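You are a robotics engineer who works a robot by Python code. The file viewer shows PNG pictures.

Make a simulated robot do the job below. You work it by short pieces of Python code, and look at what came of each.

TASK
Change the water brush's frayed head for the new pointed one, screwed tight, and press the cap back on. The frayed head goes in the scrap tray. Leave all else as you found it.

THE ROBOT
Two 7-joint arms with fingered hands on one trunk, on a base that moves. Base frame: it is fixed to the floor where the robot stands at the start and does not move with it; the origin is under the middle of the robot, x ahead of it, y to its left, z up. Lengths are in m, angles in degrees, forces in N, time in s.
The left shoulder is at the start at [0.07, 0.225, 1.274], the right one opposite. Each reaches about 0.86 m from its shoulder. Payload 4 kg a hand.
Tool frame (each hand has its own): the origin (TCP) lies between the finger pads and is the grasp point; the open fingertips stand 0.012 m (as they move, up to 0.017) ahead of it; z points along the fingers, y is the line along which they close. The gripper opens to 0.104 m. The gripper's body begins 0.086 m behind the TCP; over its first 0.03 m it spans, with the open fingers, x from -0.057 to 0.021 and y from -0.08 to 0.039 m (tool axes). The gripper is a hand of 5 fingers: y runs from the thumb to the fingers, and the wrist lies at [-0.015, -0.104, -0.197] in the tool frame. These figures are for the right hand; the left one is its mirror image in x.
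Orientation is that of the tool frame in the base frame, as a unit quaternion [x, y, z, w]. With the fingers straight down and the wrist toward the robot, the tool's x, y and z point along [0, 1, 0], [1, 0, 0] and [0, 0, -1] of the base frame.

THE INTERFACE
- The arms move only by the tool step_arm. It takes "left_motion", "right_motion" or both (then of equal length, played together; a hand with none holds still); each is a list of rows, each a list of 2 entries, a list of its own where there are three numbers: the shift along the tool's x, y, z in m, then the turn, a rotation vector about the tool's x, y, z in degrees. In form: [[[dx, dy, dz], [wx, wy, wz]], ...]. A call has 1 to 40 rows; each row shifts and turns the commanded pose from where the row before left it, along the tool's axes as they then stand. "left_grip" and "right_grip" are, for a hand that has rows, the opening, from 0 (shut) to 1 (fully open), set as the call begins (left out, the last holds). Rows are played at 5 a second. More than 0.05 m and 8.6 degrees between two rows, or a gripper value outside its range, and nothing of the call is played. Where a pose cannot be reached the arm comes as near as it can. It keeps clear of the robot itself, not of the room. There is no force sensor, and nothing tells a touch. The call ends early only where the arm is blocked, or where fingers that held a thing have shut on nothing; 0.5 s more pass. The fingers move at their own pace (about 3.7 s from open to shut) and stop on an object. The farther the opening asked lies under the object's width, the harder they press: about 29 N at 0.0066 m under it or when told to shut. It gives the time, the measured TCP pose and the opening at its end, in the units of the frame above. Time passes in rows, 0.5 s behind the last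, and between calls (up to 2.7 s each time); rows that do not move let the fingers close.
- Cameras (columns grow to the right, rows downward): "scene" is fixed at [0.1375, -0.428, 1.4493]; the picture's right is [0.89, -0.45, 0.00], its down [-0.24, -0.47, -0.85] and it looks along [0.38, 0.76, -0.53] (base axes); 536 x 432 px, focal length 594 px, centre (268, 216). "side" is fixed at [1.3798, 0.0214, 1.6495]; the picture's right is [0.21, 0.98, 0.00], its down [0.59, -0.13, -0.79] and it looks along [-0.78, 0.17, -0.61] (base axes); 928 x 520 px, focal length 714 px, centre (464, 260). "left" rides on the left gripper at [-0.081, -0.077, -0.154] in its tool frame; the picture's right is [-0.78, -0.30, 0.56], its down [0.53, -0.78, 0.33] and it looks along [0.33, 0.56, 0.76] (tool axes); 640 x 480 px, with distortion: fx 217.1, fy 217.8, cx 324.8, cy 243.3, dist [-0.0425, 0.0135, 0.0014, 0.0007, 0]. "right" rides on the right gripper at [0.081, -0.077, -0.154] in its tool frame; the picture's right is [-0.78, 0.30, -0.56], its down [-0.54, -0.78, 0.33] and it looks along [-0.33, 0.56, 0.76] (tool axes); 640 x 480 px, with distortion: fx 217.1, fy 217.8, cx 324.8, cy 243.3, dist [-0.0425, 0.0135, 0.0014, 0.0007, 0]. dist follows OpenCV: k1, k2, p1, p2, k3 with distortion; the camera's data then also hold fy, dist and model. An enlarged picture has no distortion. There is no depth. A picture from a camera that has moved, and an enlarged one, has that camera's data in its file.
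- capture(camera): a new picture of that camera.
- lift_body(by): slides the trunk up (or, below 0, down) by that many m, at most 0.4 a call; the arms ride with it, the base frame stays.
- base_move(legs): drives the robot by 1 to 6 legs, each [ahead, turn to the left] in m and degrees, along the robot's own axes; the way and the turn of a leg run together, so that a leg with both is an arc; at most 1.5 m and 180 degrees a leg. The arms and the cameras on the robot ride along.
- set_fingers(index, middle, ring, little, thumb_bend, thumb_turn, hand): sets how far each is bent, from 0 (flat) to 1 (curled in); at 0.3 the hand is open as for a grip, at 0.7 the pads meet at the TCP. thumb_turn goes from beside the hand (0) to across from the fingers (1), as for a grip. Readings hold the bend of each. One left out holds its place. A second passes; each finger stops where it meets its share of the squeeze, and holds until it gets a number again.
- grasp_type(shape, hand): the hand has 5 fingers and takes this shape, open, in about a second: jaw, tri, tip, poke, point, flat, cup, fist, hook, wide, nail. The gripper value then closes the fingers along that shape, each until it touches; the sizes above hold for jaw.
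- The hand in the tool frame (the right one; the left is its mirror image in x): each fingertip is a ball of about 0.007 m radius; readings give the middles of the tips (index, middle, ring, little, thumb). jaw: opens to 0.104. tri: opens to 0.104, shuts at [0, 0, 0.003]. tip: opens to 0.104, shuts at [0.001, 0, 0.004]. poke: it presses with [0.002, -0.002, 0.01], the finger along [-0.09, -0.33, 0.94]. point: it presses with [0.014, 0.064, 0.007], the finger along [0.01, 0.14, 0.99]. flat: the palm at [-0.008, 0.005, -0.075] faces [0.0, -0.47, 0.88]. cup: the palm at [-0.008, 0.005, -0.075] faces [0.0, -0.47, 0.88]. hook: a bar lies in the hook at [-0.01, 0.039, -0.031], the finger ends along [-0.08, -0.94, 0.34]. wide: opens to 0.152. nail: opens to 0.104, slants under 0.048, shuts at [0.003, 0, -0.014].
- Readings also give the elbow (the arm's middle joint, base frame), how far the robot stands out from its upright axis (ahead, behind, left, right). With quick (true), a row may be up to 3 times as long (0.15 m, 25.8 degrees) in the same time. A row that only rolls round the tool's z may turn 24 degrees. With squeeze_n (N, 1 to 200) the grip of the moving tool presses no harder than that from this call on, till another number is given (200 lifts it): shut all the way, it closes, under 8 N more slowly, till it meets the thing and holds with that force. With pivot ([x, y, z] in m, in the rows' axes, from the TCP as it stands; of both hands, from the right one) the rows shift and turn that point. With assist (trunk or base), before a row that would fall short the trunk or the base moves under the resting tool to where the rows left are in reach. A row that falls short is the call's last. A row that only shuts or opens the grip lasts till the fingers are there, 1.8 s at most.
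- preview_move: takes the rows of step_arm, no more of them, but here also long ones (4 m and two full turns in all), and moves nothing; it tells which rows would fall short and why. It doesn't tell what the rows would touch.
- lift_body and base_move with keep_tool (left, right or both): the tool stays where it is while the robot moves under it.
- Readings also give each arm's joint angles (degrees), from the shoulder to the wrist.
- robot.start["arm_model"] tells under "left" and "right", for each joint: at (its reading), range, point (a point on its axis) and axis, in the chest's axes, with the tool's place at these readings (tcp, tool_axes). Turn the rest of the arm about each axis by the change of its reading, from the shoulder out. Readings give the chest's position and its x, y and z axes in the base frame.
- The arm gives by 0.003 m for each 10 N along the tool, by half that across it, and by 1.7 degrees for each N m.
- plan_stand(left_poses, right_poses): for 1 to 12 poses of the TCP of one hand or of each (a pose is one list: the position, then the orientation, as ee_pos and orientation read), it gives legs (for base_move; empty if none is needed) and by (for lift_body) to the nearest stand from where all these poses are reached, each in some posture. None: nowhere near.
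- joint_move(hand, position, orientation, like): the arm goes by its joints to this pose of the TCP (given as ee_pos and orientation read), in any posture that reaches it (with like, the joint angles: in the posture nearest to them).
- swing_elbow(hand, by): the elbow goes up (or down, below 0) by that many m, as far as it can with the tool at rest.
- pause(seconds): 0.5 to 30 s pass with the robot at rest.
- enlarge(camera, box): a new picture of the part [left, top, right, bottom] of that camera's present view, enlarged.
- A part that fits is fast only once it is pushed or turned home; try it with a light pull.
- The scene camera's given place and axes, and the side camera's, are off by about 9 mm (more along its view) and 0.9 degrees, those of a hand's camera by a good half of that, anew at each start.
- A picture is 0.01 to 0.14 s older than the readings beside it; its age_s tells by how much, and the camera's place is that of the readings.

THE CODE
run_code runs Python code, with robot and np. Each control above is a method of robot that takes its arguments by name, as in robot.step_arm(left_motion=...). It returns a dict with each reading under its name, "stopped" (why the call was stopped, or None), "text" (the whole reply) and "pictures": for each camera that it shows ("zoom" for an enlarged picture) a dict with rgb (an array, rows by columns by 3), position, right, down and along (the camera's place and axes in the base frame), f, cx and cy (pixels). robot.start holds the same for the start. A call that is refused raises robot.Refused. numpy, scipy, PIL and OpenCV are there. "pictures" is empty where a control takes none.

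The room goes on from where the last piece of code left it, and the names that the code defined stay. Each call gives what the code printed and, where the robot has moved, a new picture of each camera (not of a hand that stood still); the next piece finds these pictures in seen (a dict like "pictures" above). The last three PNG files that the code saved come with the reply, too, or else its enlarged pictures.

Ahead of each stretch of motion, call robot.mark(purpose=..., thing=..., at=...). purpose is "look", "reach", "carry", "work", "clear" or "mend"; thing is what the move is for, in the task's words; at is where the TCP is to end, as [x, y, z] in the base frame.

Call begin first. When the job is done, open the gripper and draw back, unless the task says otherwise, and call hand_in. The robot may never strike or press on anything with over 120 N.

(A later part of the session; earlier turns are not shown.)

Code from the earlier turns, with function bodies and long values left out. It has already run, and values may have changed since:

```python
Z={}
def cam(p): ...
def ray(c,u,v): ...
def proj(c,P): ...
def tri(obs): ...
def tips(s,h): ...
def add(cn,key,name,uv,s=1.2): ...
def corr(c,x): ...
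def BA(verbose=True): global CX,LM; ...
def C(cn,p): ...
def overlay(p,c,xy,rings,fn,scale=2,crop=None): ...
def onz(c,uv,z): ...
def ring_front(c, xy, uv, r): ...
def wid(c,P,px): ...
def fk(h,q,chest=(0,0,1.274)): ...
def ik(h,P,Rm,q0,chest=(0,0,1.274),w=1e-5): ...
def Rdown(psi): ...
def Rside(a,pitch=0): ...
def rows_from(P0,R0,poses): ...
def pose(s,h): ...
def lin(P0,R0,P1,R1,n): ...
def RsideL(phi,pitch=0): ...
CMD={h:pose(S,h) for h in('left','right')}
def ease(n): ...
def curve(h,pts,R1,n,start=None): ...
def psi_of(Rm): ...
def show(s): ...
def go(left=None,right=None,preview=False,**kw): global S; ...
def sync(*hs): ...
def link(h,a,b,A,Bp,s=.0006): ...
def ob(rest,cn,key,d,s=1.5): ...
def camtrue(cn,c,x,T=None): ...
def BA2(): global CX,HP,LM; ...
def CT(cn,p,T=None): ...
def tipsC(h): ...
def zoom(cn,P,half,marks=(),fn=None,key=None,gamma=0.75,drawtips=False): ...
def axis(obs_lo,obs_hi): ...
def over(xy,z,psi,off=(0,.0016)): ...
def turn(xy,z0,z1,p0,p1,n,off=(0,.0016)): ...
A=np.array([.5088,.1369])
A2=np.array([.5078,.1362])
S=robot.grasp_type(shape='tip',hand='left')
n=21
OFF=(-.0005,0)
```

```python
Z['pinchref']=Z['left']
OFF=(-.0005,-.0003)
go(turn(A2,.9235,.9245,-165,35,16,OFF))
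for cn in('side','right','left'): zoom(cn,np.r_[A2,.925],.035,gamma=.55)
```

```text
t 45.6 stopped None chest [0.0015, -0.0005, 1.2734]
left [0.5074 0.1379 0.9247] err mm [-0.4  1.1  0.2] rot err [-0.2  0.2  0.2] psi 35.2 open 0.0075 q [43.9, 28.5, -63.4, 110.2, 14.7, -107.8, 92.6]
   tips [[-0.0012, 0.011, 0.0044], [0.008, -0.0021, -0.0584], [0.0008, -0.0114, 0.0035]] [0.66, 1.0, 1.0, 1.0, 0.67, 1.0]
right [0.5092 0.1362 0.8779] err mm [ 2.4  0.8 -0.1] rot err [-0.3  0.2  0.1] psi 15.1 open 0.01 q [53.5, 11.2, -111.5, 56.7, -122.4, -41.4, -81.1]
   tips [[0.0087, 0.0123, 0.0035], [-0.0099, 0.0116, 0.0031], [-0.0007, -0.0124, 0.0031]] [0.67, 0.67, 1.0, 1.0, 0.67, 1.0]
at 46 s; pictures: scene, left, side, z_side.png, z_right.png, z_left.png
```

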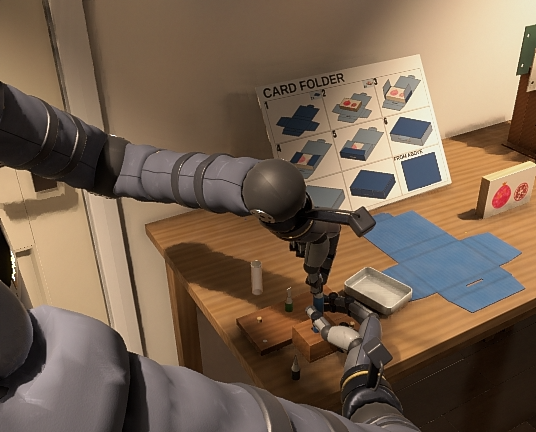

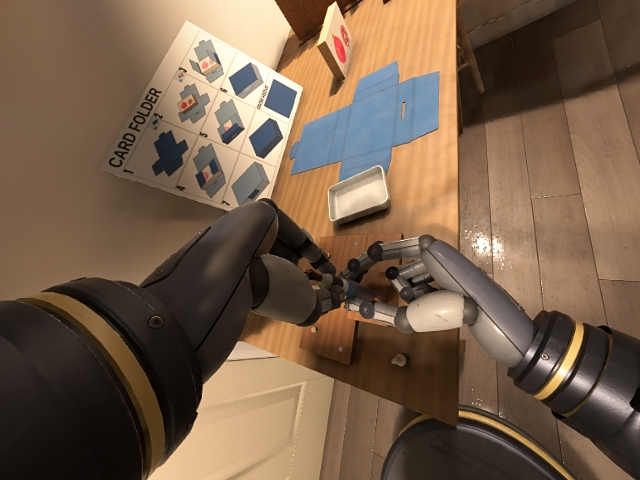

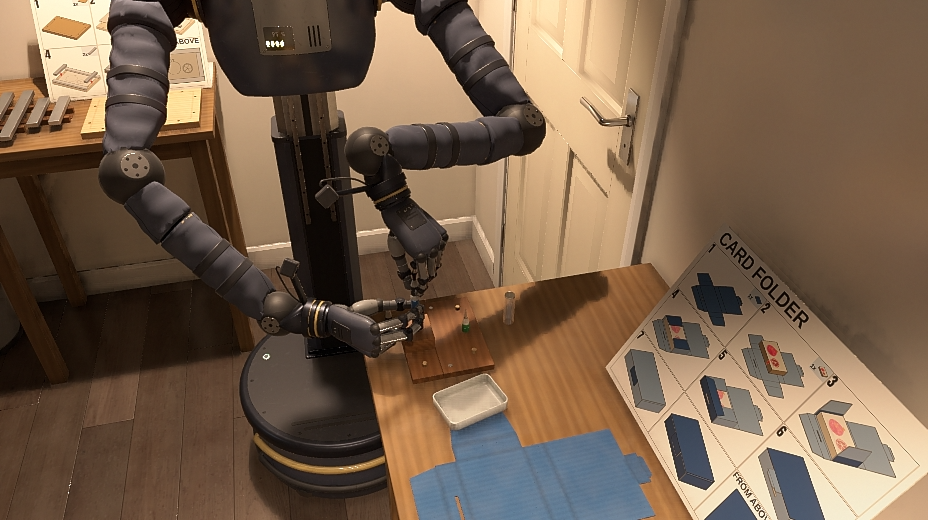

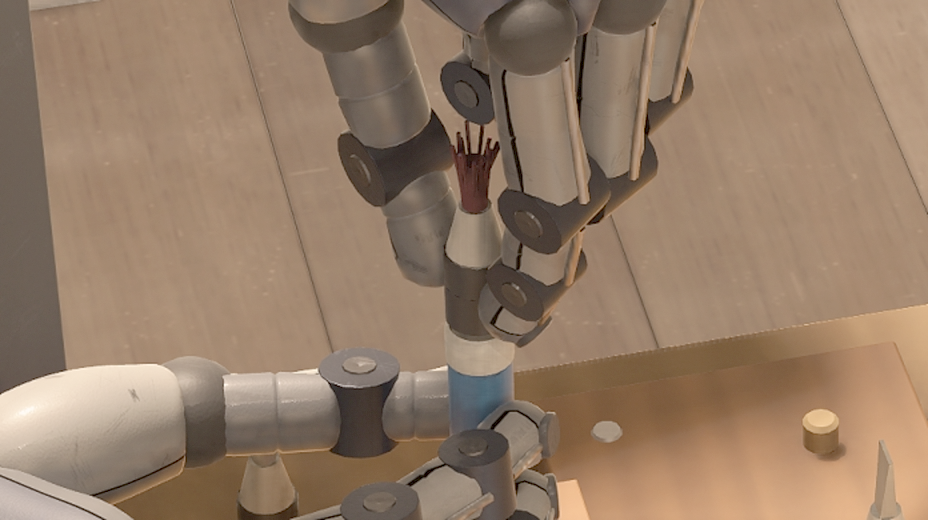

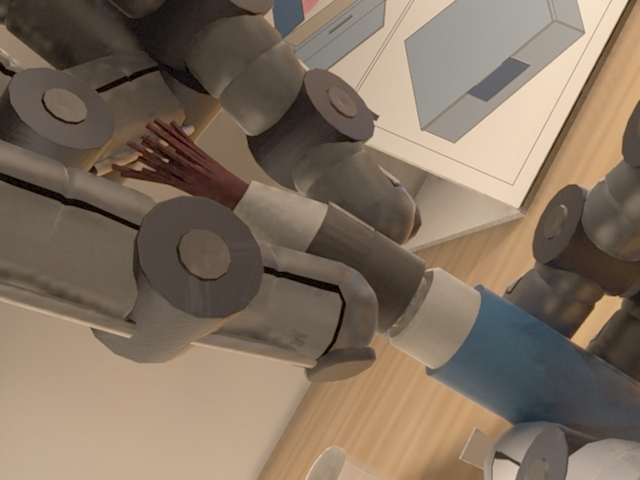

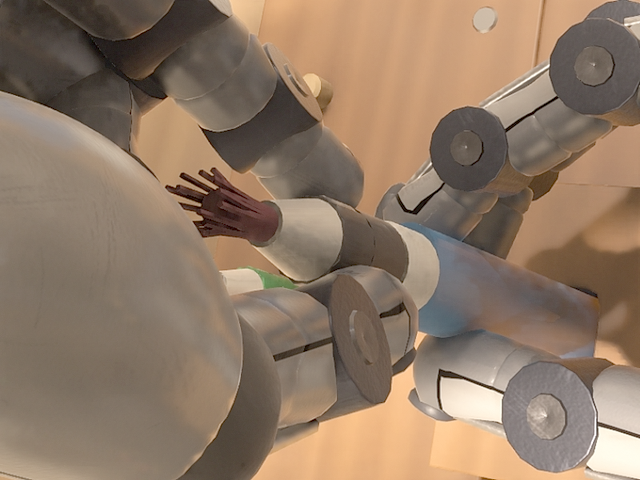

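```python
robot.mark(purpose='work',thing='frayed head',at=over(A2,.9285,35,OFF)[0].tolist())
go([over(A2,z,35,OFF) for z in(.926,.9275,.9285)])
for cn in('side','right'): zoom(cn,np.r_[A2,.925],.035,gamma=.55)
```

```text
t 46.7 stopped None chest [0.0011, -0.0003, 1.2734]
left [0.5079 0.1381 0.9266] err mm [ 0.1  1.3 -1.9] rot err [-0.2  0.2 -0.2] psi 34.8 open 0.0074 q [44.1, 28.4, -63.2, 110.3, 15.0, -108.0, 92.2]
   tips [[-0.0012, 0.011, 0.0044], [0.008, -0.0021, -0.0584], [0.0008, -0.0114, 0.0035]] [0.66, 1.0, 1.0, 1.0, 0.67, 1.0]
right [0.508  0.1364 0.8797] err mm [1.2 1.  1.7] rot err [-0.1  0.1  0.1] psi 15.1 open 0.01 q [53.6, 11.3, -111.4, 56.9, -122.4, -41.5, -81.1]
   tips [[0.0087, 0.0123, 0.0035], [-0.0094, 0.0125, 0.0026], [0.0, -0.0117, 0.0023]] [0.67, 0.67, 1.0, 1.0, 0.67, 1.0]
at 47 s; pictures: scene, side, z_side.png, z_right.png
```

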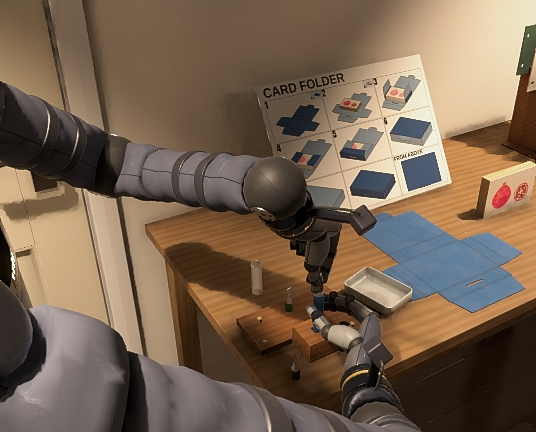

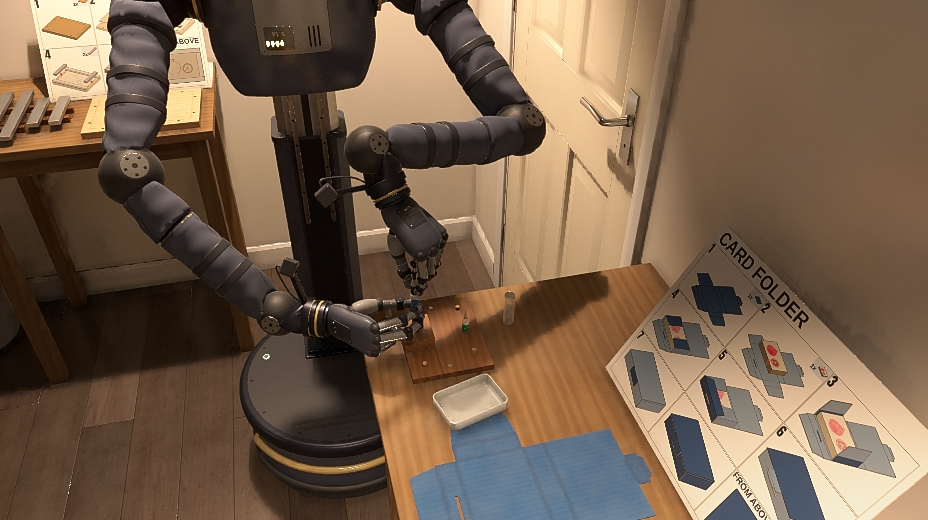

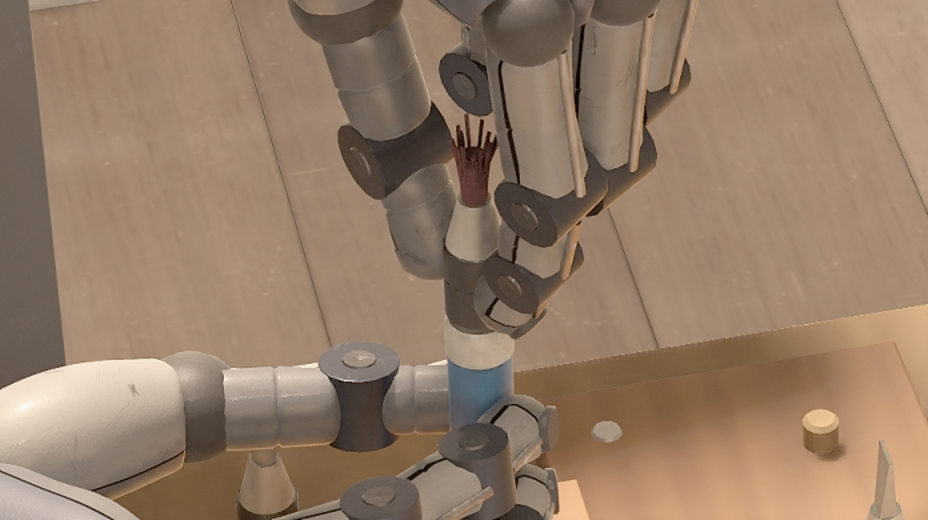

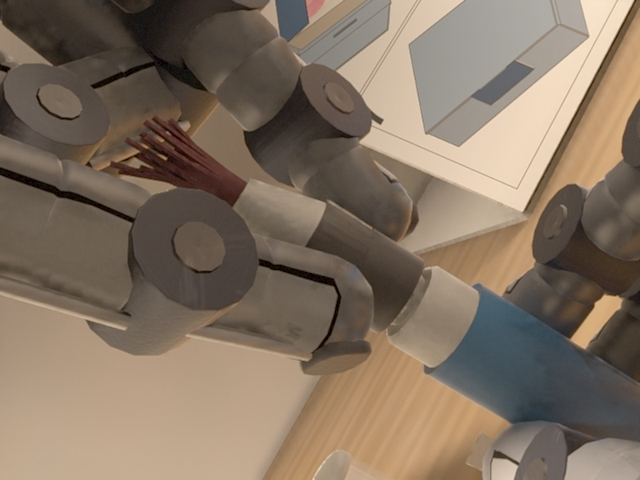

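```python
def roll(p1,n):
    P,Rm=CMD['left'];p0=psi_of(Rm)
    if p0>100:p0-=360
    return [(P,Rdown(p0+(p1-p0)*t)) for t in ease(n)]
robot.mark(purpose='work',thing='frayed head',at=over(A2,.928,35,OFF)[0].tolist())
go([over(A2,.925,35,OFF)]*2,left_grip=0.22)
go(turn(A2,.925,.925,35,-165,11,OFF))
go([CMD['left']]*2,left_grip=0,squeeze_n=12)
def span(): f=np.array(S['left_fingertips']);return np.linalg.norm(f[0]-f[4])
print('span',span())
if .020<span()<.027:
    go(turn(A2,.925,.928,-165,35,15,OFF))
for cn in('side','right','left'): zoom(cn,np.r_[A2,.925],.035,gamma=.55)
```

```text
t 47.6 stopped None chest [0.0011, -0.0003, 1.2734]
left [0.5077 0.1374 0.9237] err mm [-0.1  0.6 -1.3] rot err [-0.1  0.3  0.1] psi 35.1 open 0.0166 q [43.9, 28.5, -63.3, 110.1, 14.8, -107.8, 92.2]
   tips [[0.0007, 0.0165, 0.0043], [0.008, -0.003, -0.0573], [0.0002, -0.0183, 0.0031]] [0.61, 0.99, 1.0, 1.0, 0.63, 1.0]
right [0.5076 0.1362 0.8776] err mm [ 0.8  0.8 -0.4] rot err [-0.2  0.1 -0. ] psi 15.0 open 0.0101 q [53.5, 11.3, -111.6, 56.6, -122.4, -41.5, -81.0]
   tips [[0.0087, 0.0123, 0.0035], [-0.0104, 0.0125, 0.0024], [-0.0009, -0.0124, 0.0028]] [0.67, 0.67, 1.0, 1.0, 0.67, 1.0]
t 50.4 stopped None chest [0.0013, -0.0006, 1.2731]
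left [0.5072 0.1355 0.9239] err mm [-0.4 -0.1 -1.1] rot err [-0.2  0.3 -0. ] psi -165.0 open 0.021 q [72.1, 22.2, -85.8, 62.3, 107.1, -101.3, -124.0]
   tips [[-0.0006, 0.0195, 0.0036], [0.0085, -0.0039, -0.0464], [-0.0002, -0.0191, 0.0035]] [0.6, 0.93, 0.95, 0.96, 0.62, 1.0]
right [0.5074 0.1363 0.8778] err mm [ 0.6  0.9 -0.2] rot err [-0.1  0.2  0.1] psi 15.1 open 0.0101 q [53.5, 11.3, -111.5, 56.7, -122.4, -41.5, -81.0]
   tips [[0.0087, 0.0123, 0.0035], [-0.0104, 0.0125, 0.0024], [-0.0009, -0.0124, 0.0028]] [0.67, 0.67, 1.0, 1.0, 0.67, 1.0]
t 52.1 stopped None chest [0.0011, -0.0002, 1.2731]
left [0.5085 0.1354 0.9219] err mm [ 0.9 -0.2 -3.1] rot err [0.  0.  0.3] psi -164.7 open 0.0072 q [72.1, 22.3, -85.8, 62.3, 106.9, -101.2, -123.8]
   tips [[-0.0014, 0.0097, 0.0043], [0.0076, -0.0034, -0.055], [0.0002, -0.0116, 0.0028]] [0.67, 0.98, 1.0, 1.0, 0.66, 1.0]
right [0.5076 0.1356 0.8784] err mm [0.8 0.2 0.4] rot err [-0.2  0.   0.1] psi 15.1 open 0.0101 q [53.5, 11.3, -111.5, 56.8, -122.4, -41.4, -81.1]
   tips [[0.0087, 0.0123, 0.0035], [-0.0104, 0.0125, 0.0024], [-0.0009, -0.0124, 0.0028]] [0.67, 0.67, 1.0, 1.0, 0.67, 1.0]
span 0.021412613105363857
t 55.6 stopped None chest [0.0002, 0.0003, 1.274]
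left [0.5082 0.1385 0.9263] err mm [ 0.4  1.7 -1.7] rot err [-0.2  0.2  0.2] psi 35.2 open 0.0063 q [52.8, 31.3, -73.9, 110.1, 22.7, -105.4, 100.9]
   tips [[-0.0014, 0.0097, 0.0043], [0.0075, -0.0028, -0.0575], [-0.0027, -0.0134, 0.0026]] [0.67, 1.0, 1.0, 1.0, 0.67, 1.0]
right [0.508  0.1351 0.8789] err mm [ 1.2 -0.3  0.9] rot err [-0.1  0.2  0.1] psi 15.1 open 0.0094 q [53.5, 11.3, -111.6, 56.6, -122.4, -41.6, -80.9]
   tips [[0.0087, 0.0123, 0.0035], [-0.009, 0.0114, 0.0041], [-0.0001, -0.0114, 0.003]] [0.67, 0.66, 1.0, 1.0, 0.67, 1.0]
at 56 s; pictures: scene, side, z_side.png, z_right.png, z_left.png
```

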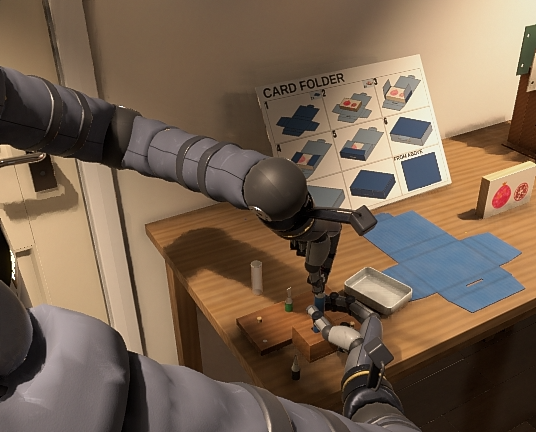

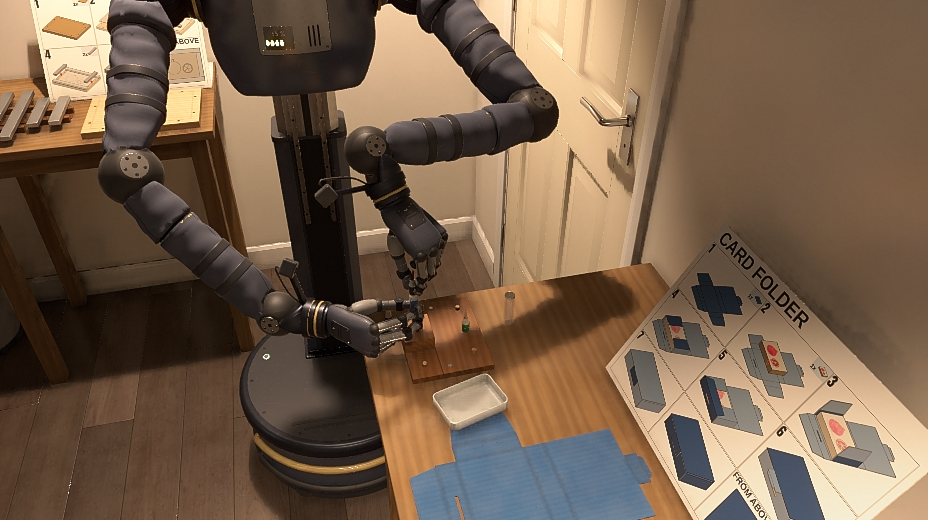

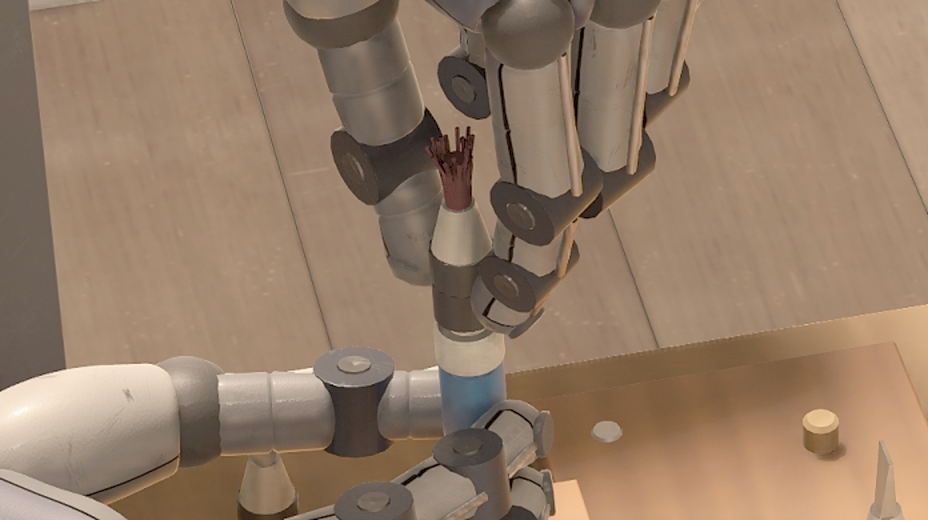

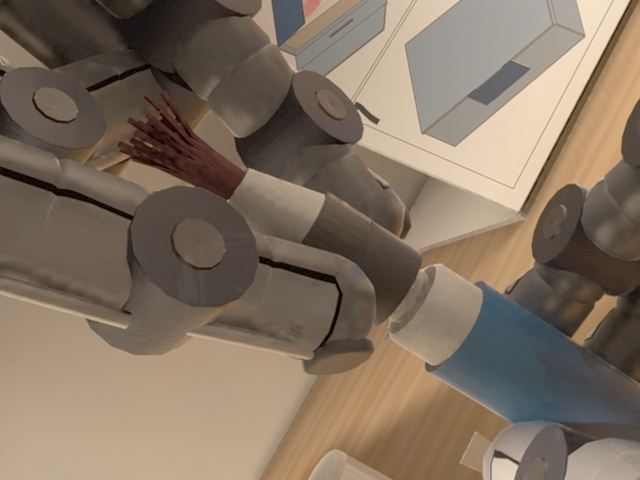

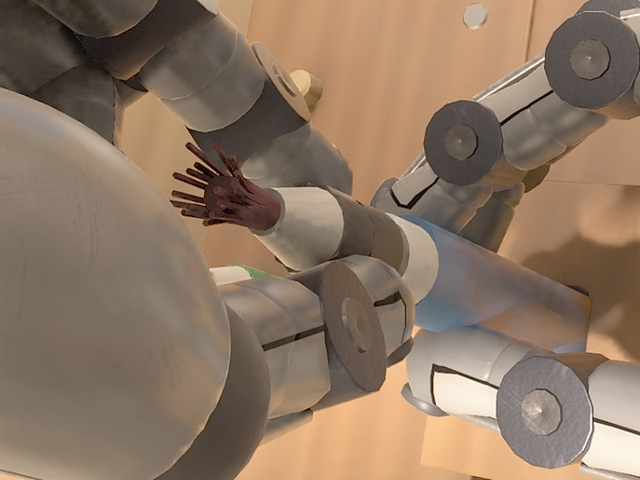

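```python
robot.mark(purpose='work',thing='frayed head',at=over(A2,.931,35,OFF)[0].tolist())
go([over(A2+[.0003,-.0008],z,35,OFF) for z in(.9295,.931)])
for cn in('side','right'): zoom(cn,np.r_[A2,.925],.035,gamma=.55)
```

```text
t 56.5 stopped None chest [-0.0, 0.0002, 1.274]
left [0.5084 0.1363 0.9283] err mm [ 0.3  0.3 -2.7] rot err [0.  0.3 0.1] psi 35.1 open 0.0063 q [52.9, 31.2, -73.8, 110.2, 22.8, -105.7, 100.7]
   tips [[-0.0014, 0.0097, 0.0043], [0.0075, -0.0028, -0.0575], [-0.0008, -0.0117, 0.0026]] [0.67, 1.0, 1.0, 1.0, 0.67, 1.0]
right [0.5083 0.1361 0.8806] err mm [1.5 0.7 2.6] rot err [0.  0.1 0.1] psi 15.1 open 0.0094 q [53.5, 11.3, -111.5, 56.8, -122.4, -41.6, -81.0]
   tips [[0.0087, 0.0123, 0.0035], [-0.009, 0.0114, 0.0041], [-0.0001, -0.0114, 0.003]] [0.67, 0.66, 1.0, 1.0, 0.67, 1.0]
at 57 s; pictures: scene, side, z_side.png, z_right.png
```

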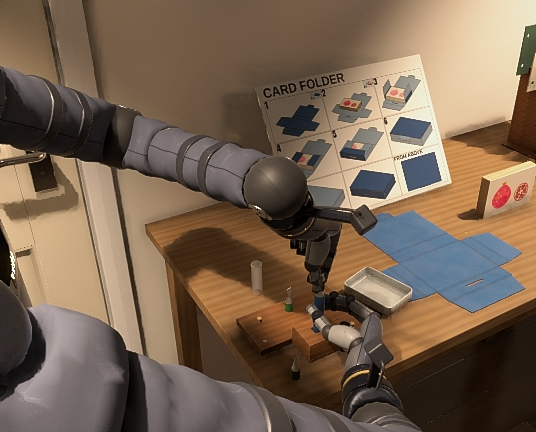

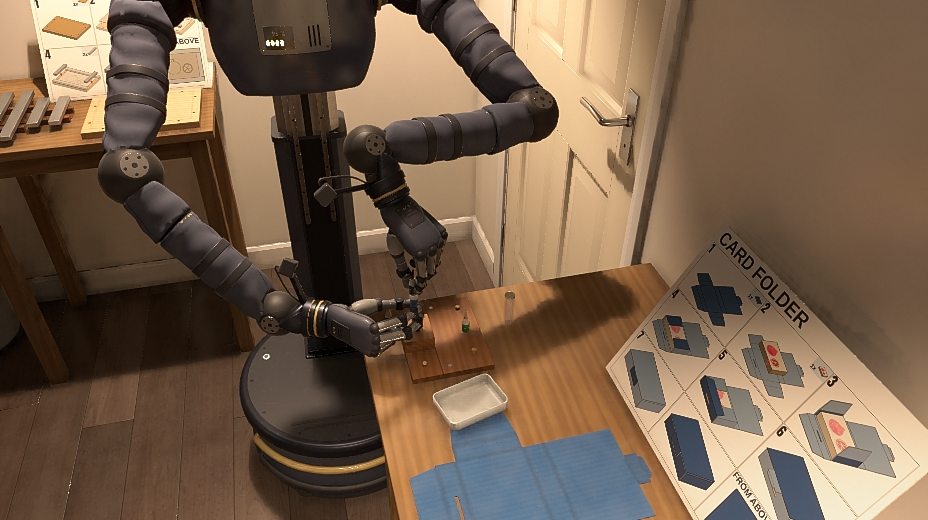

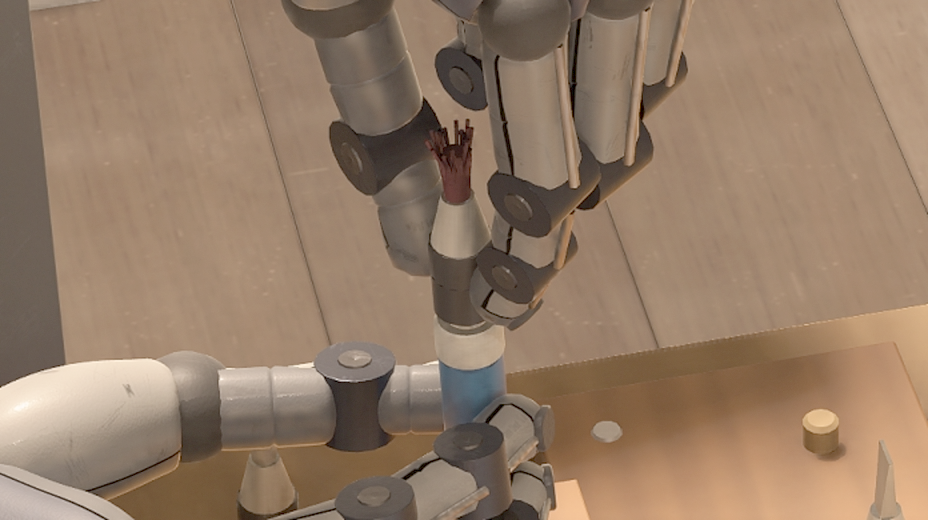

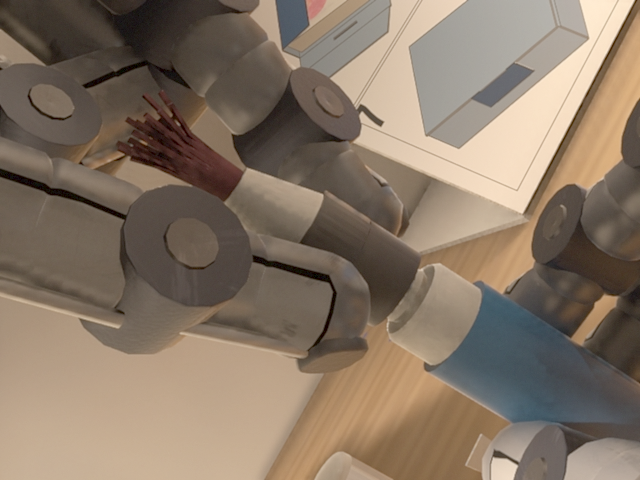

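```python
robot.mark(purpose='work',thing='frayed head',at=over(A2,.9262,-165,OFF)[0].tolist())
go([over(A2,.9262,35,OFF)]*2,left_grip=0.22)
go(turn(A2,.9262,.9262,35,-165,11,OFF))
for cn in('side','right','left'): zoom(cn,np.r_[A2,.925],.035,gamma=.55,marks=[(np.r_[A2,.912],.0065),(np.r_[A2,.929],.0065)],drawtips=True)
```

```text
t 57.4 stopped None chest [-0.0001, 0.0003, 1.274]
left [0.508  0.1379 0.9269] err mm [0.2 1.1 0.7] rot err [-0.2  0.2  0.1] psi 35.1 open 0.0189 q [52.7, 31.3, -73.7, 110.0, 22.6, -105.2, 100.6]
   tips [[0.0002, 0.0153, 0.0035], [0.0087, -0.0038, -0.0567], [-0.0008, -0.0176, 0.0032]] [0.63, 1.0, 1.0, 1.0, 0.62, 1.0]
right [0.5079 0.1361 0.8785] err mm [1.1 0.7 0.5] rot err [-0.3  0.2  0.1] psi 15.1 open 0.0094 q [53.4, 11.2, -111.6, 56.4, -122.5, -41.6, -80.9]
   tips [[0.0087, 0.0123, 0.0035], [-0.009, 0.0114, 0.0041], [-0.0012, -0.0127, 0.0029]] [0.67, 0.66, 1.0, 1.0, 0.67, 1.0]
t 60.3 stopped None chest [-0.0001, 0.0003, 1.2737]
left [0.5084 0.1359 0.9269] err mm [0.8 0.3 0.7] rot err [-0.2 -0.3 -0.4] psi -165.4 open 0.0217 q [74.3, 22.5, -89.4, 62.6, 109.9, -99.7, -124.8]
   tips [[0.0004, 0.0191, 0.0037], [0.0076, -0.0034, -0.0471], [-0.0013, -0.0204, 0.0031]] [0.6, 0.93, 0.95, 0.96, 0.62, 1.0]
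right [0.5081 0.1363 0.8789] err mm [1.3 0.9 0.9] rot err [-0.3  0.2  0.1] psi 15.1 open 0.0099 q [53.5, 11.3, -111.5, 56.6, -122.4, -41.5, -81.0]
   tips [[0.0087, 0.0123, 0.0035], [-0.009, 0.0114, 0.0041], [-0.0012, -0.0127, 0.0029]] [0.67, 0.66, 1.0, 1.0, 0.67, 1.0]
at 60 s; pictures: scene, left, side, z_side.png, z_right.png, z_left.png
```

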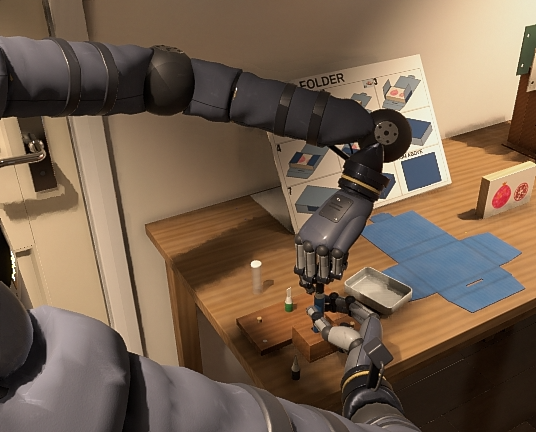

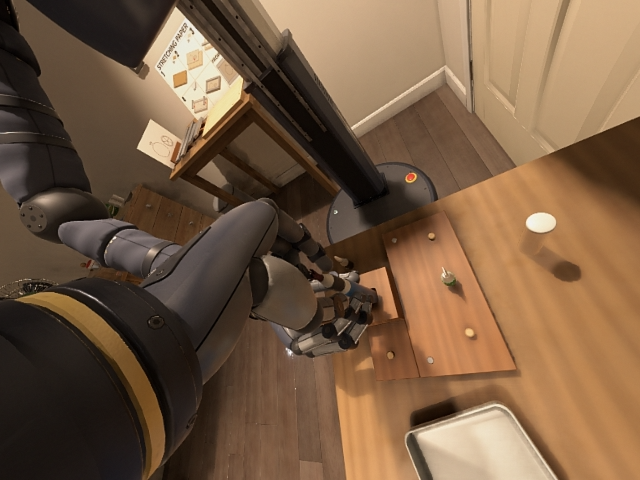

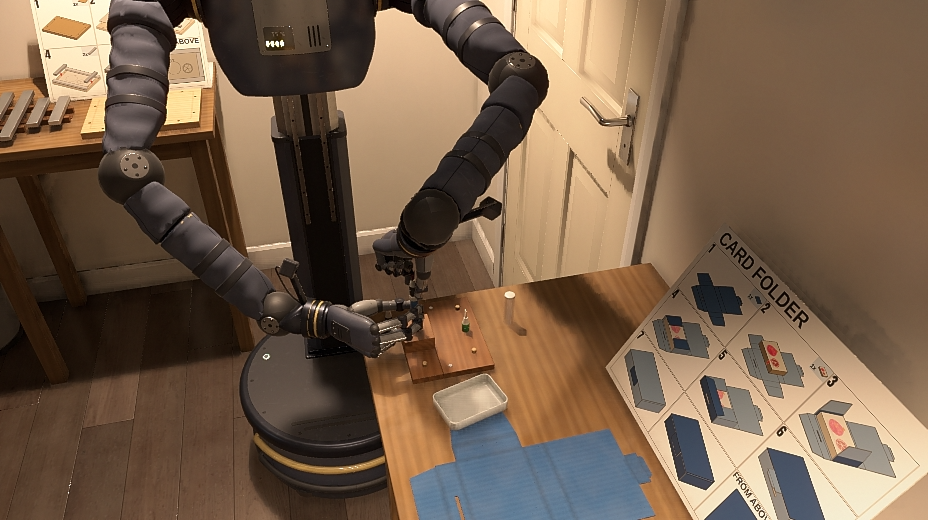

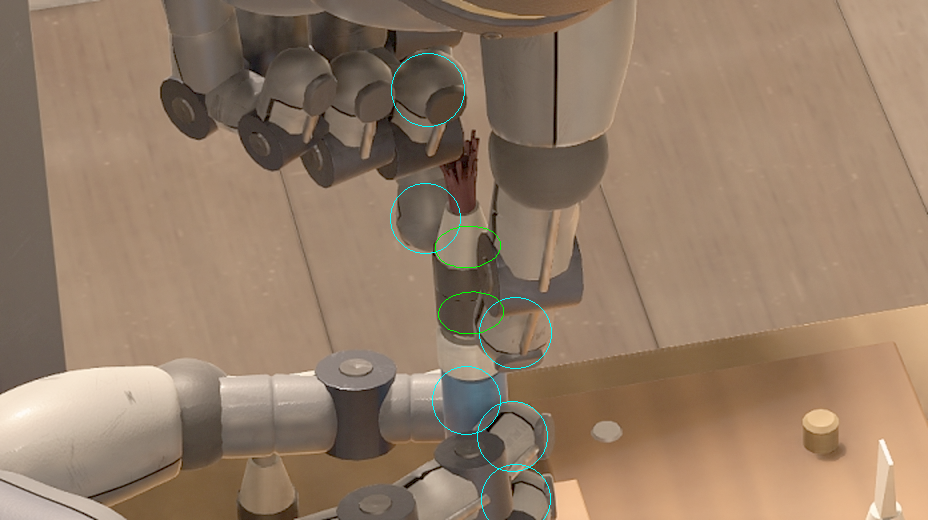

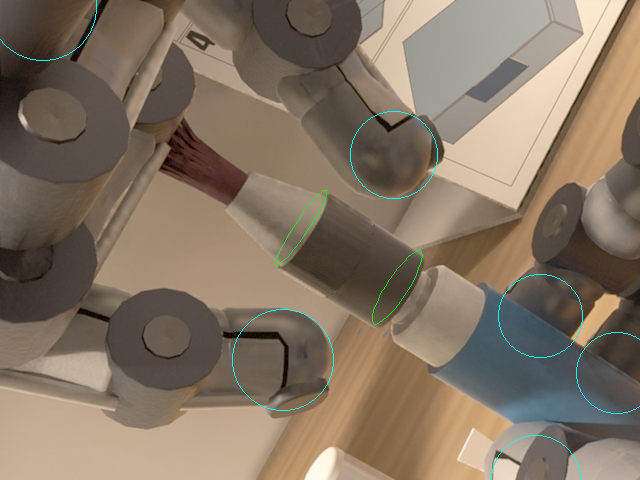

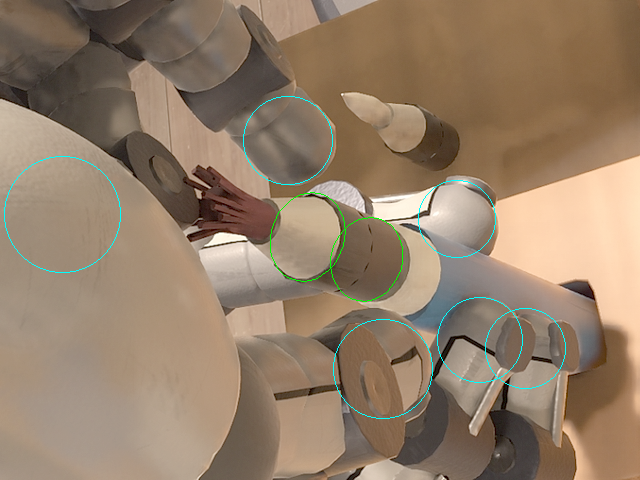

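```python
OFF=(-.0002,-.0003);A3=A2+[.0002,-.0006]
robot.mark(purpose='work',thing='frayed head',at=over(A3,.931,35,OFF)[0].tolist())
go([over(A2,.926,-165,OFF)]*3,left_grip=0,squeeze_n=12)
print('span',span())
if .020<span()<.027:
    go([over(A2+(A3-A2)*t,.926+.0015*t,-165+200*t,OFF) for t in ease(16)]+[over(A3,z,35,OFF) for z in(.9293,.931)])
for cn in('side','right','left'): zoom(cn,np.r_[A2,.925],.035,gamma=.55)
```

```text
t 62.0 stopped None chest [0.0, 0.0004, 1.2737]
left [0.5081 0.136  0.9264] err mm [0.5 0.1 0.4] rot err [-0.1 -0.2 -0. ] psi -165.0 open 0.0058 q [74.3, 22.7, -89.5, 62.8, 109.9, -99.7, -124.5]
   tips [[-0.0017, 0.0106, 0.0044], [0.0079, -0.0039, -0.0545], [-0.0006, -0.0122, 0.0035]] [0.66, 0.98, 1.0, 1.0, 0.67, 1.0]
right [0.5083 0.1362 0.8789] err mm [1.5 0.8 0.9] rot err [-0.3  0.2  0.1] psi 15.1 open 0.01 q [53.5, 11.3, -111.6, 56.6, -122.4, -41.5, -81.0]
   tips [[0.0087, 0.0123, 0.0035], [-0.009, 0.0114, 0.0041], [-0.0012, -0.0127, 0.0029]] [0.67, 0.66, 1.0, 1.0, 0.67, 1.0]
span 0.02284425529536912
t 66.1 stopped None chest [0.0, 0.0003, 1.2735]
left [0.5079 0.1355 0.9288] err mm [-0.2 -0.4 -2.2] rot err [-0.2  0.2  0.1] psi 35.1 open 0.0055 q [57.5, 32.1, -78.7, 110.3, 26.6, -104.0, 104.3]
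   tips [[-0.0014, 0.0105, 0.004], [0.0085, -0.0031, -0.0584], [-0.0007, -0.0129, 0.0031]] [0.66, 1.0, 1.0, 1.0, 0.68, 1.0]
right [0.5079 0.1355 0.8795] err mm [1.1 0.1 1.5] rot err [-0.1  0.1  0.1] psi 15.1 open 0.0102 q [53.5, 11.3, -111.5, 56.8, -122.4, -41.4, -81.1]
   tips [[0.0087, 0.0123, 0.0035], [-0.009, 0.0114, 0.0041], [0.0005, -0.0117, 0.0028]] [0.67, 0.66, 1.0, 1.0, 0.67, 1.0]
at 66 s; pictures: scene, left, side, z_side.png, z_right.png, z_left.png
```

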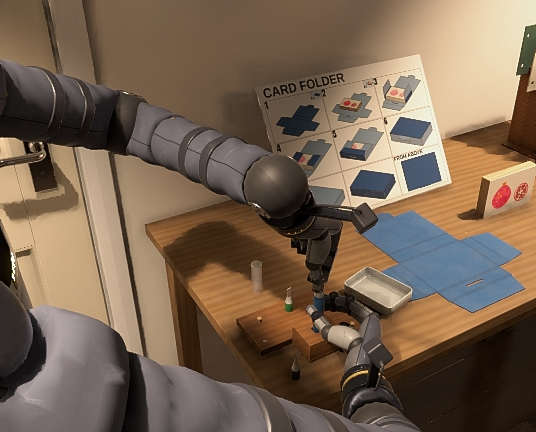

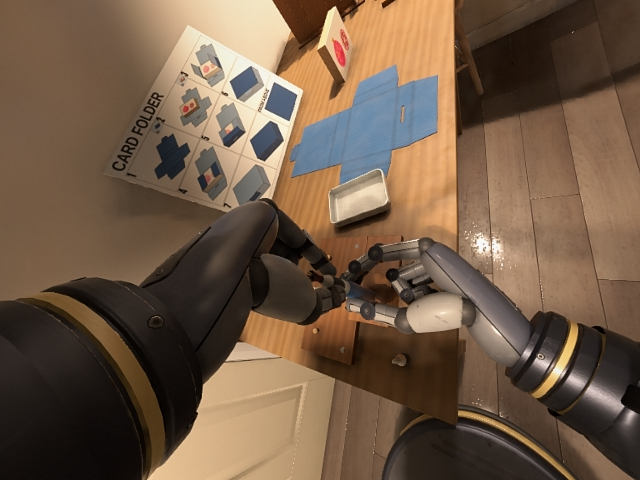

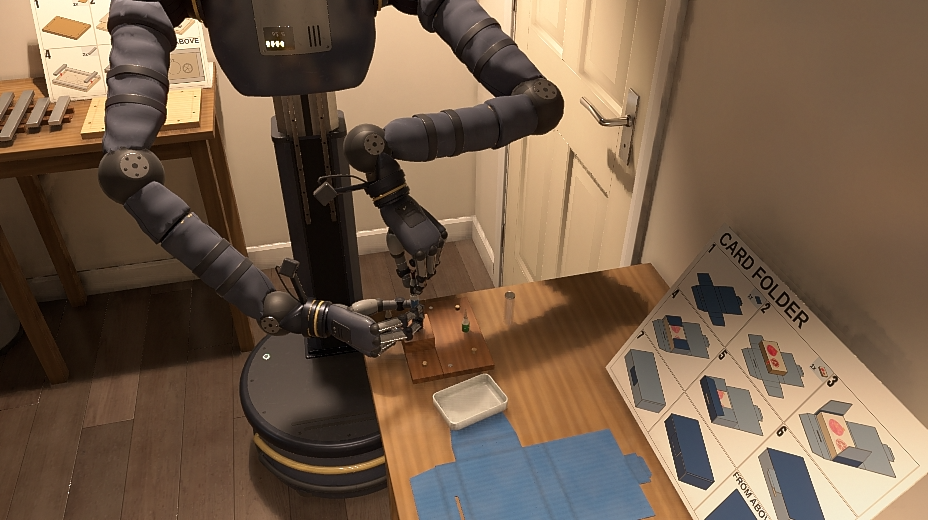

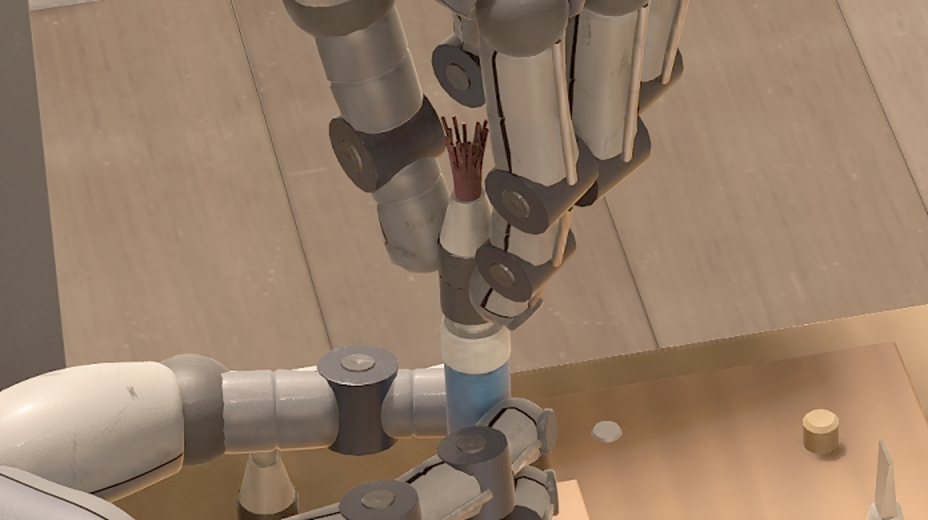

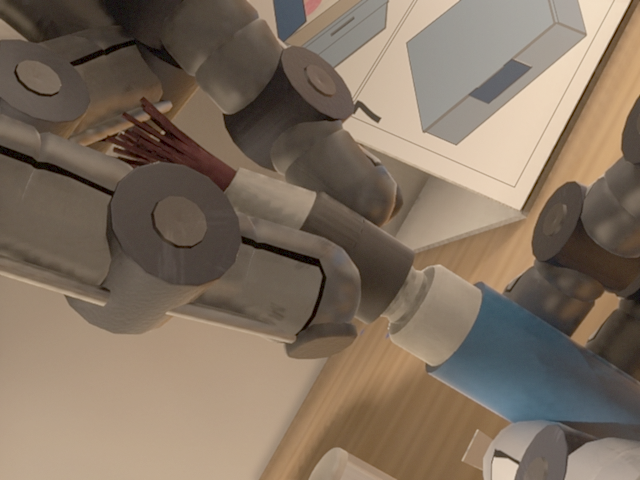

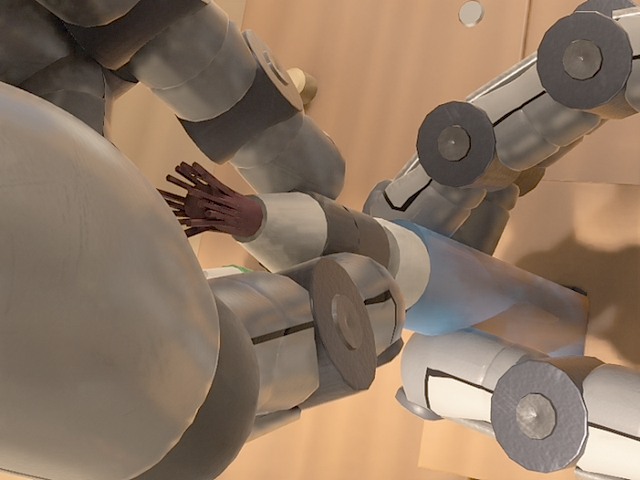

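```python
def unscrew(z):
    robot.mark(purpose='work',thing='frayed head',at=over(A3,z+.005,35,OFF)[0].tolist())
    go([over(A2,z,35,OFF)]*2,left_grip=0.22)
    go(turn(A2,z,z,35,-165,11,OFF))
    go([CMD['left']]*2,left_grip=0,squeeze_n=12)
    print('span',span())
    if .020<span()<.027:
        go([over(A2+(A3-A2)*t,z+.0015*t,-165+200*t,OFF) for t in ease(16)]+[over(A3,z+d,35,OFF) for d in(.0033,.005)])
    for cn in('side','right','left'): zoom(cn,np.r_[A2,.925],.035,gamma=.55)
unscrew(.9272)
```

```text
t 67.0 stopped None chest [0.0, 0.0003, 1.2735]
left [0.5085 0.1373 0.9271] err mm [ 0.6  0.8 -0.1] rot err [-0.3  0.3 -0.1] psi 34.9 open 0.0181 q [57.2, 32.2, -78.8, 110.3, 26.3, -103.7, 104.4]
   tips [[0.0001, 0.018, 0.0042], [0.0077, -0.003, -0.0571], [-0.0004, -0.0195, 0.0029]] [0.61, 0.99, 1.0, 1.0, 0.62, 1.0]
right [0.5086 0.1367 0.8774] err mm [ 1.8  1.3 -0.6] rot err [-0.3  0.2  0.1] psi 15.1 open 0.0103 q [53.5, 11.3, -111.5, 56.7, -122.4, -41.5, -81.0]
   tips [[0.0087, 0.0123, 0.0035], [-0.009, 0.0114, 0.0041], [0.0005, -0.0117, 0.0028]] [0.67, 0.66, 1.0, 1.0, 0.67, 1.0]
t 70.0 stopped None chest [0.0001, 0.0002, 1.2739]
left [0.5069 0.1346 0.927 ] err mm [-0.7 -1.3 -0.2] rot err [-0.2  0.3 -0.2] psi -165.2 open 0.0214 q [76.0, 22.4, -92.8, 62.3, 112.8, -98.5, -125.4]
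   tips [[-0.0003, 0.0186, 0.0042], [0.0094, -0.0048, -0.0475], [-0.0003, -0.02, 0.0026]] [0.6, 0.93, 0.95, 0.96, 0.62, 1.0]
right [0.5085 0.1369 0.8776] err mm [ 1.7  1.5 -0.4] rot err [-0.2  0.   0.1] psi 15.1 open 0.0104 q [53.5, 11.2, -111.5, 56.5, -122.4, -41.6, -81.0]
   tips [[0.0087, 0.0123, 0.0035], [-0.0105, 0.0116, 0.0034], [0.0005, -0.0117, 0.0028]] [0.67, 0.67, 1.0, 1.0, 0.67, 1.0]
t 71.7 stopped None chest [-0.0001, 0.0003, 1.2739]
left [0.5073 0.1348 0.9267] err mm [-0.3 -1.1 -0.5] rot err [-0.   0.3 -0.1] psi -165.1 open 0.0044 q [76.0, 22.3, -92.9, 62.1, 112.7, -98.5, -125.3]
   tips [[-0.0009, 0.011, 0.0049], [0.0081, -0.003, -0.0548], [0.0003, -0.0119, 0.0027]] [0.65, 0.98, 1.0, 1.0, 0.68, 1.0]
right [0.5082 0.1368 0.8774] err mm [ 1.4  1.4 -0.6] rot err [-0.3  0.2  0.1] psi 15.1 open 0.0097 q [53.5, 11.2, -111.6, 56.6, -122.4, -41.5, -81.0]
   tips [[0.0087, 0.0123, 0.0035], [-0.0079, 0.0122, 0.0031], [-0.0009, -0.0127, 0.0034]] [0.67, 0.67, 1.0, 1.0, 0.67, 1.0]
span 0.02303670983452281
t 75.8 stopped None chest [0.0, 0.0003, 1.274]
left [0.5098 0.1353 0.931 ] err mm [ 1.7 -0.6 -1.2] rot err [0.1 0.1 0.1] psi 35.1 open 0.0037 q [62.3, 32.4, -84.3, 110.2, 30.2, -102.3, 108.2]
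   tips [[-0.0009, 0.011, 0.0049], [0.0076, -0.0018, -0.059], [-0.0029, -0.0118, 0.0041]] [0.65, 1.0, 1.0, 1.0, 0.68, 1.0]
right [0.5082 0.137  0.8776] err mm [ 1.4  1.6 -0.4] rot err [-0.3  0.2  0.1] psi 15.1 open 0.0092 q [53.5, 11.2, -111.6, 56.5, -122.4, -41.6, -81.0]
   tips [[0.0091, 0.0116, 0.0036], [-0.0079, 0.0122, 0.0031], [0.0, -0.0127, 0.0028]] [0.67, 0.67, 1.0, 1.0, 0.67, 1.0]
at 76 s; pictures: scene, side, z_side.png, z_right.png, z_left.png
```

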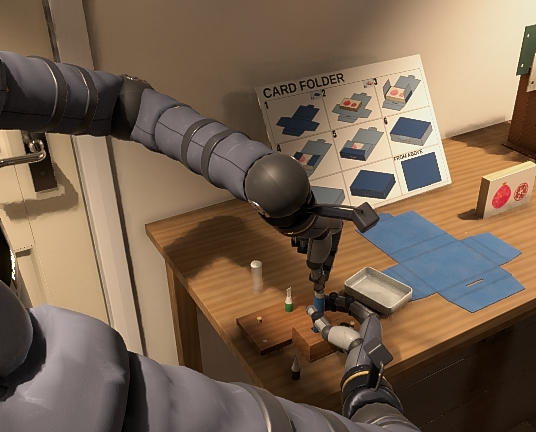

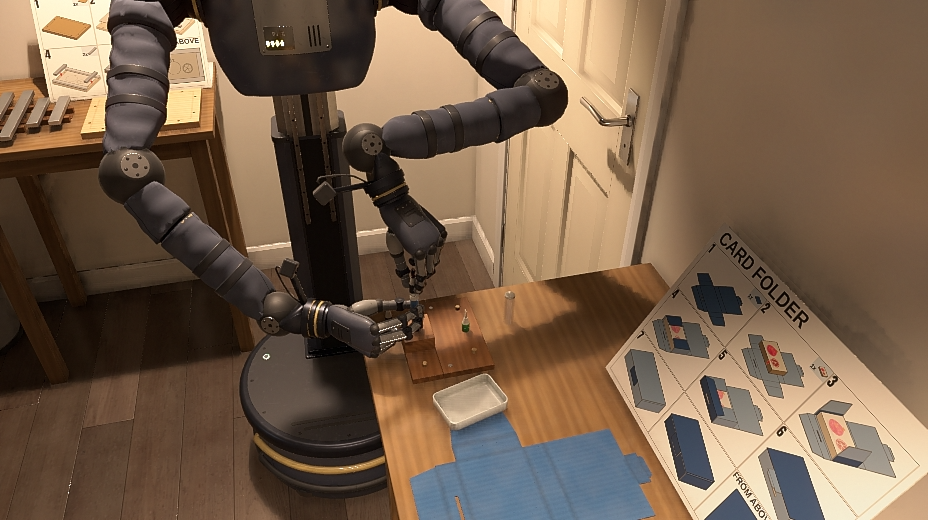

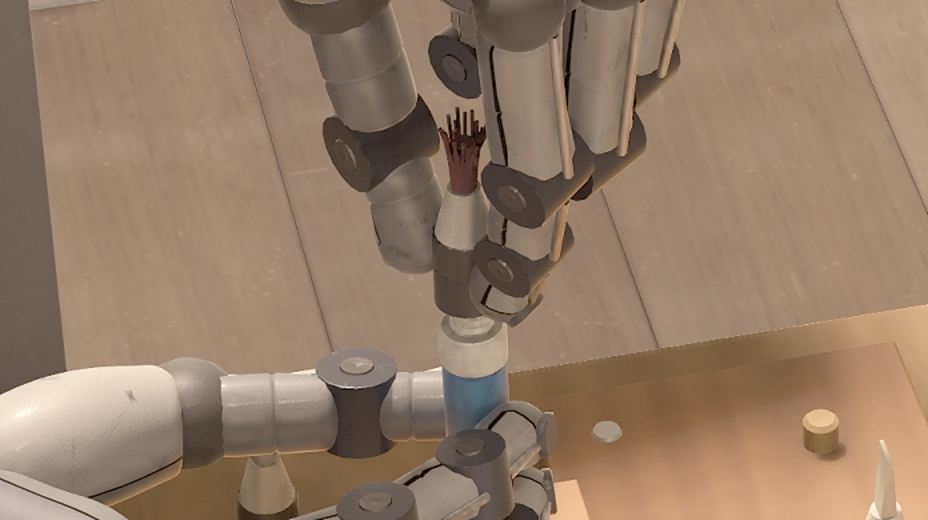

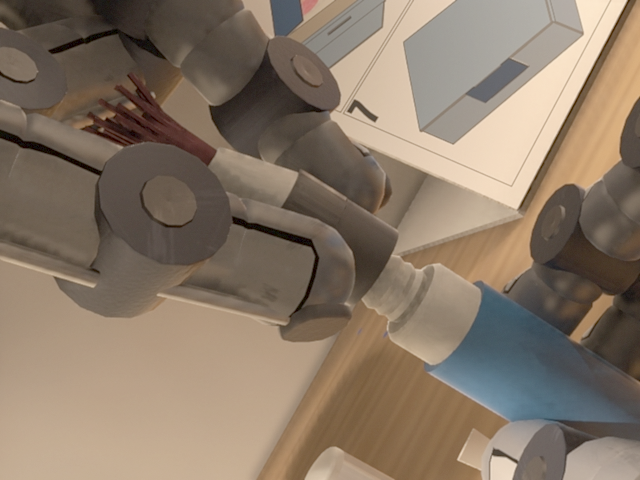

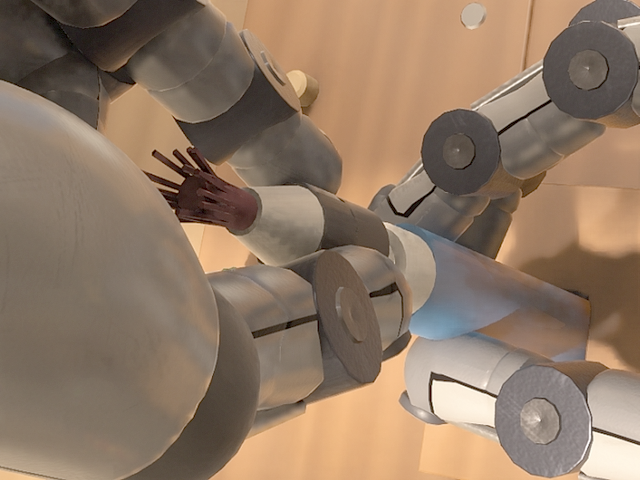

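```python
TR_=np.array([.6615,.194])
up=[over(A3,z,35,OFF) for z in(.937,.945)]
T=over(TR_,.8215,62,OFF)
ps=up+curve('left',[up[-1][0]+[.01,0,.03],T[0]+[0,0,.14],T[0]+[0,0,.04],T[0]],T[1],13,start=up[-1])
if go(ps,preview=True):
    robot.mark(purpose='carry',thing='frayed head to the scrap tray',at=T[0].tolist())
    go(ps,squeeze_n=7)
zoom('side',np.r_[TR_,.83],.06,gamma=.6,fn='tray.png',key='tray')
for cn in('side','right'): zoom(cn,np.r_[A2,.91],.03,gamma=.7)
```

```text
every row is in reach
t 79.4 stopped None chest [-0.0001, 0.0006, 1.2734]
left [0.6607 0.1943 0.8218] err mm [-0.8 -0.1  0.3] rot err [-0.1  0.  -0.1] psi 61.9 open 0.0069 q [60.4, 12.2, -80.6, 49.1, 29.3, -82.6, 107.7]
   tips [[-0.0004, 0.0104, 0.0045], [0.0079, -0.0035, -0.0545], [0.0002, -0.0137, 0.0029]] [0.66, 0.98, 0.99, 1.0, 0.66, 1.0]
right [0.5083 0.1372 0.8776] err mm [ 1.5  1.8 -0.4] rot err [-0.2  0.   0.1] psi 15.1 open 0.0095 q [53.5, 11.3, -111.5, 56.7, -122.4, -41.5, -81.0]
   tips [[0.0091, 0.0116, 0.0036], [-0.0086, 0.0119, 0.0027], [0.0, -0.0127, 0.0028]] [0.66, 0.67, 1.0, 1.0, 0.67, 1.0]
at 79 s; pictures: scene, left, side, tray.png, z_side.png, z_right.png
```

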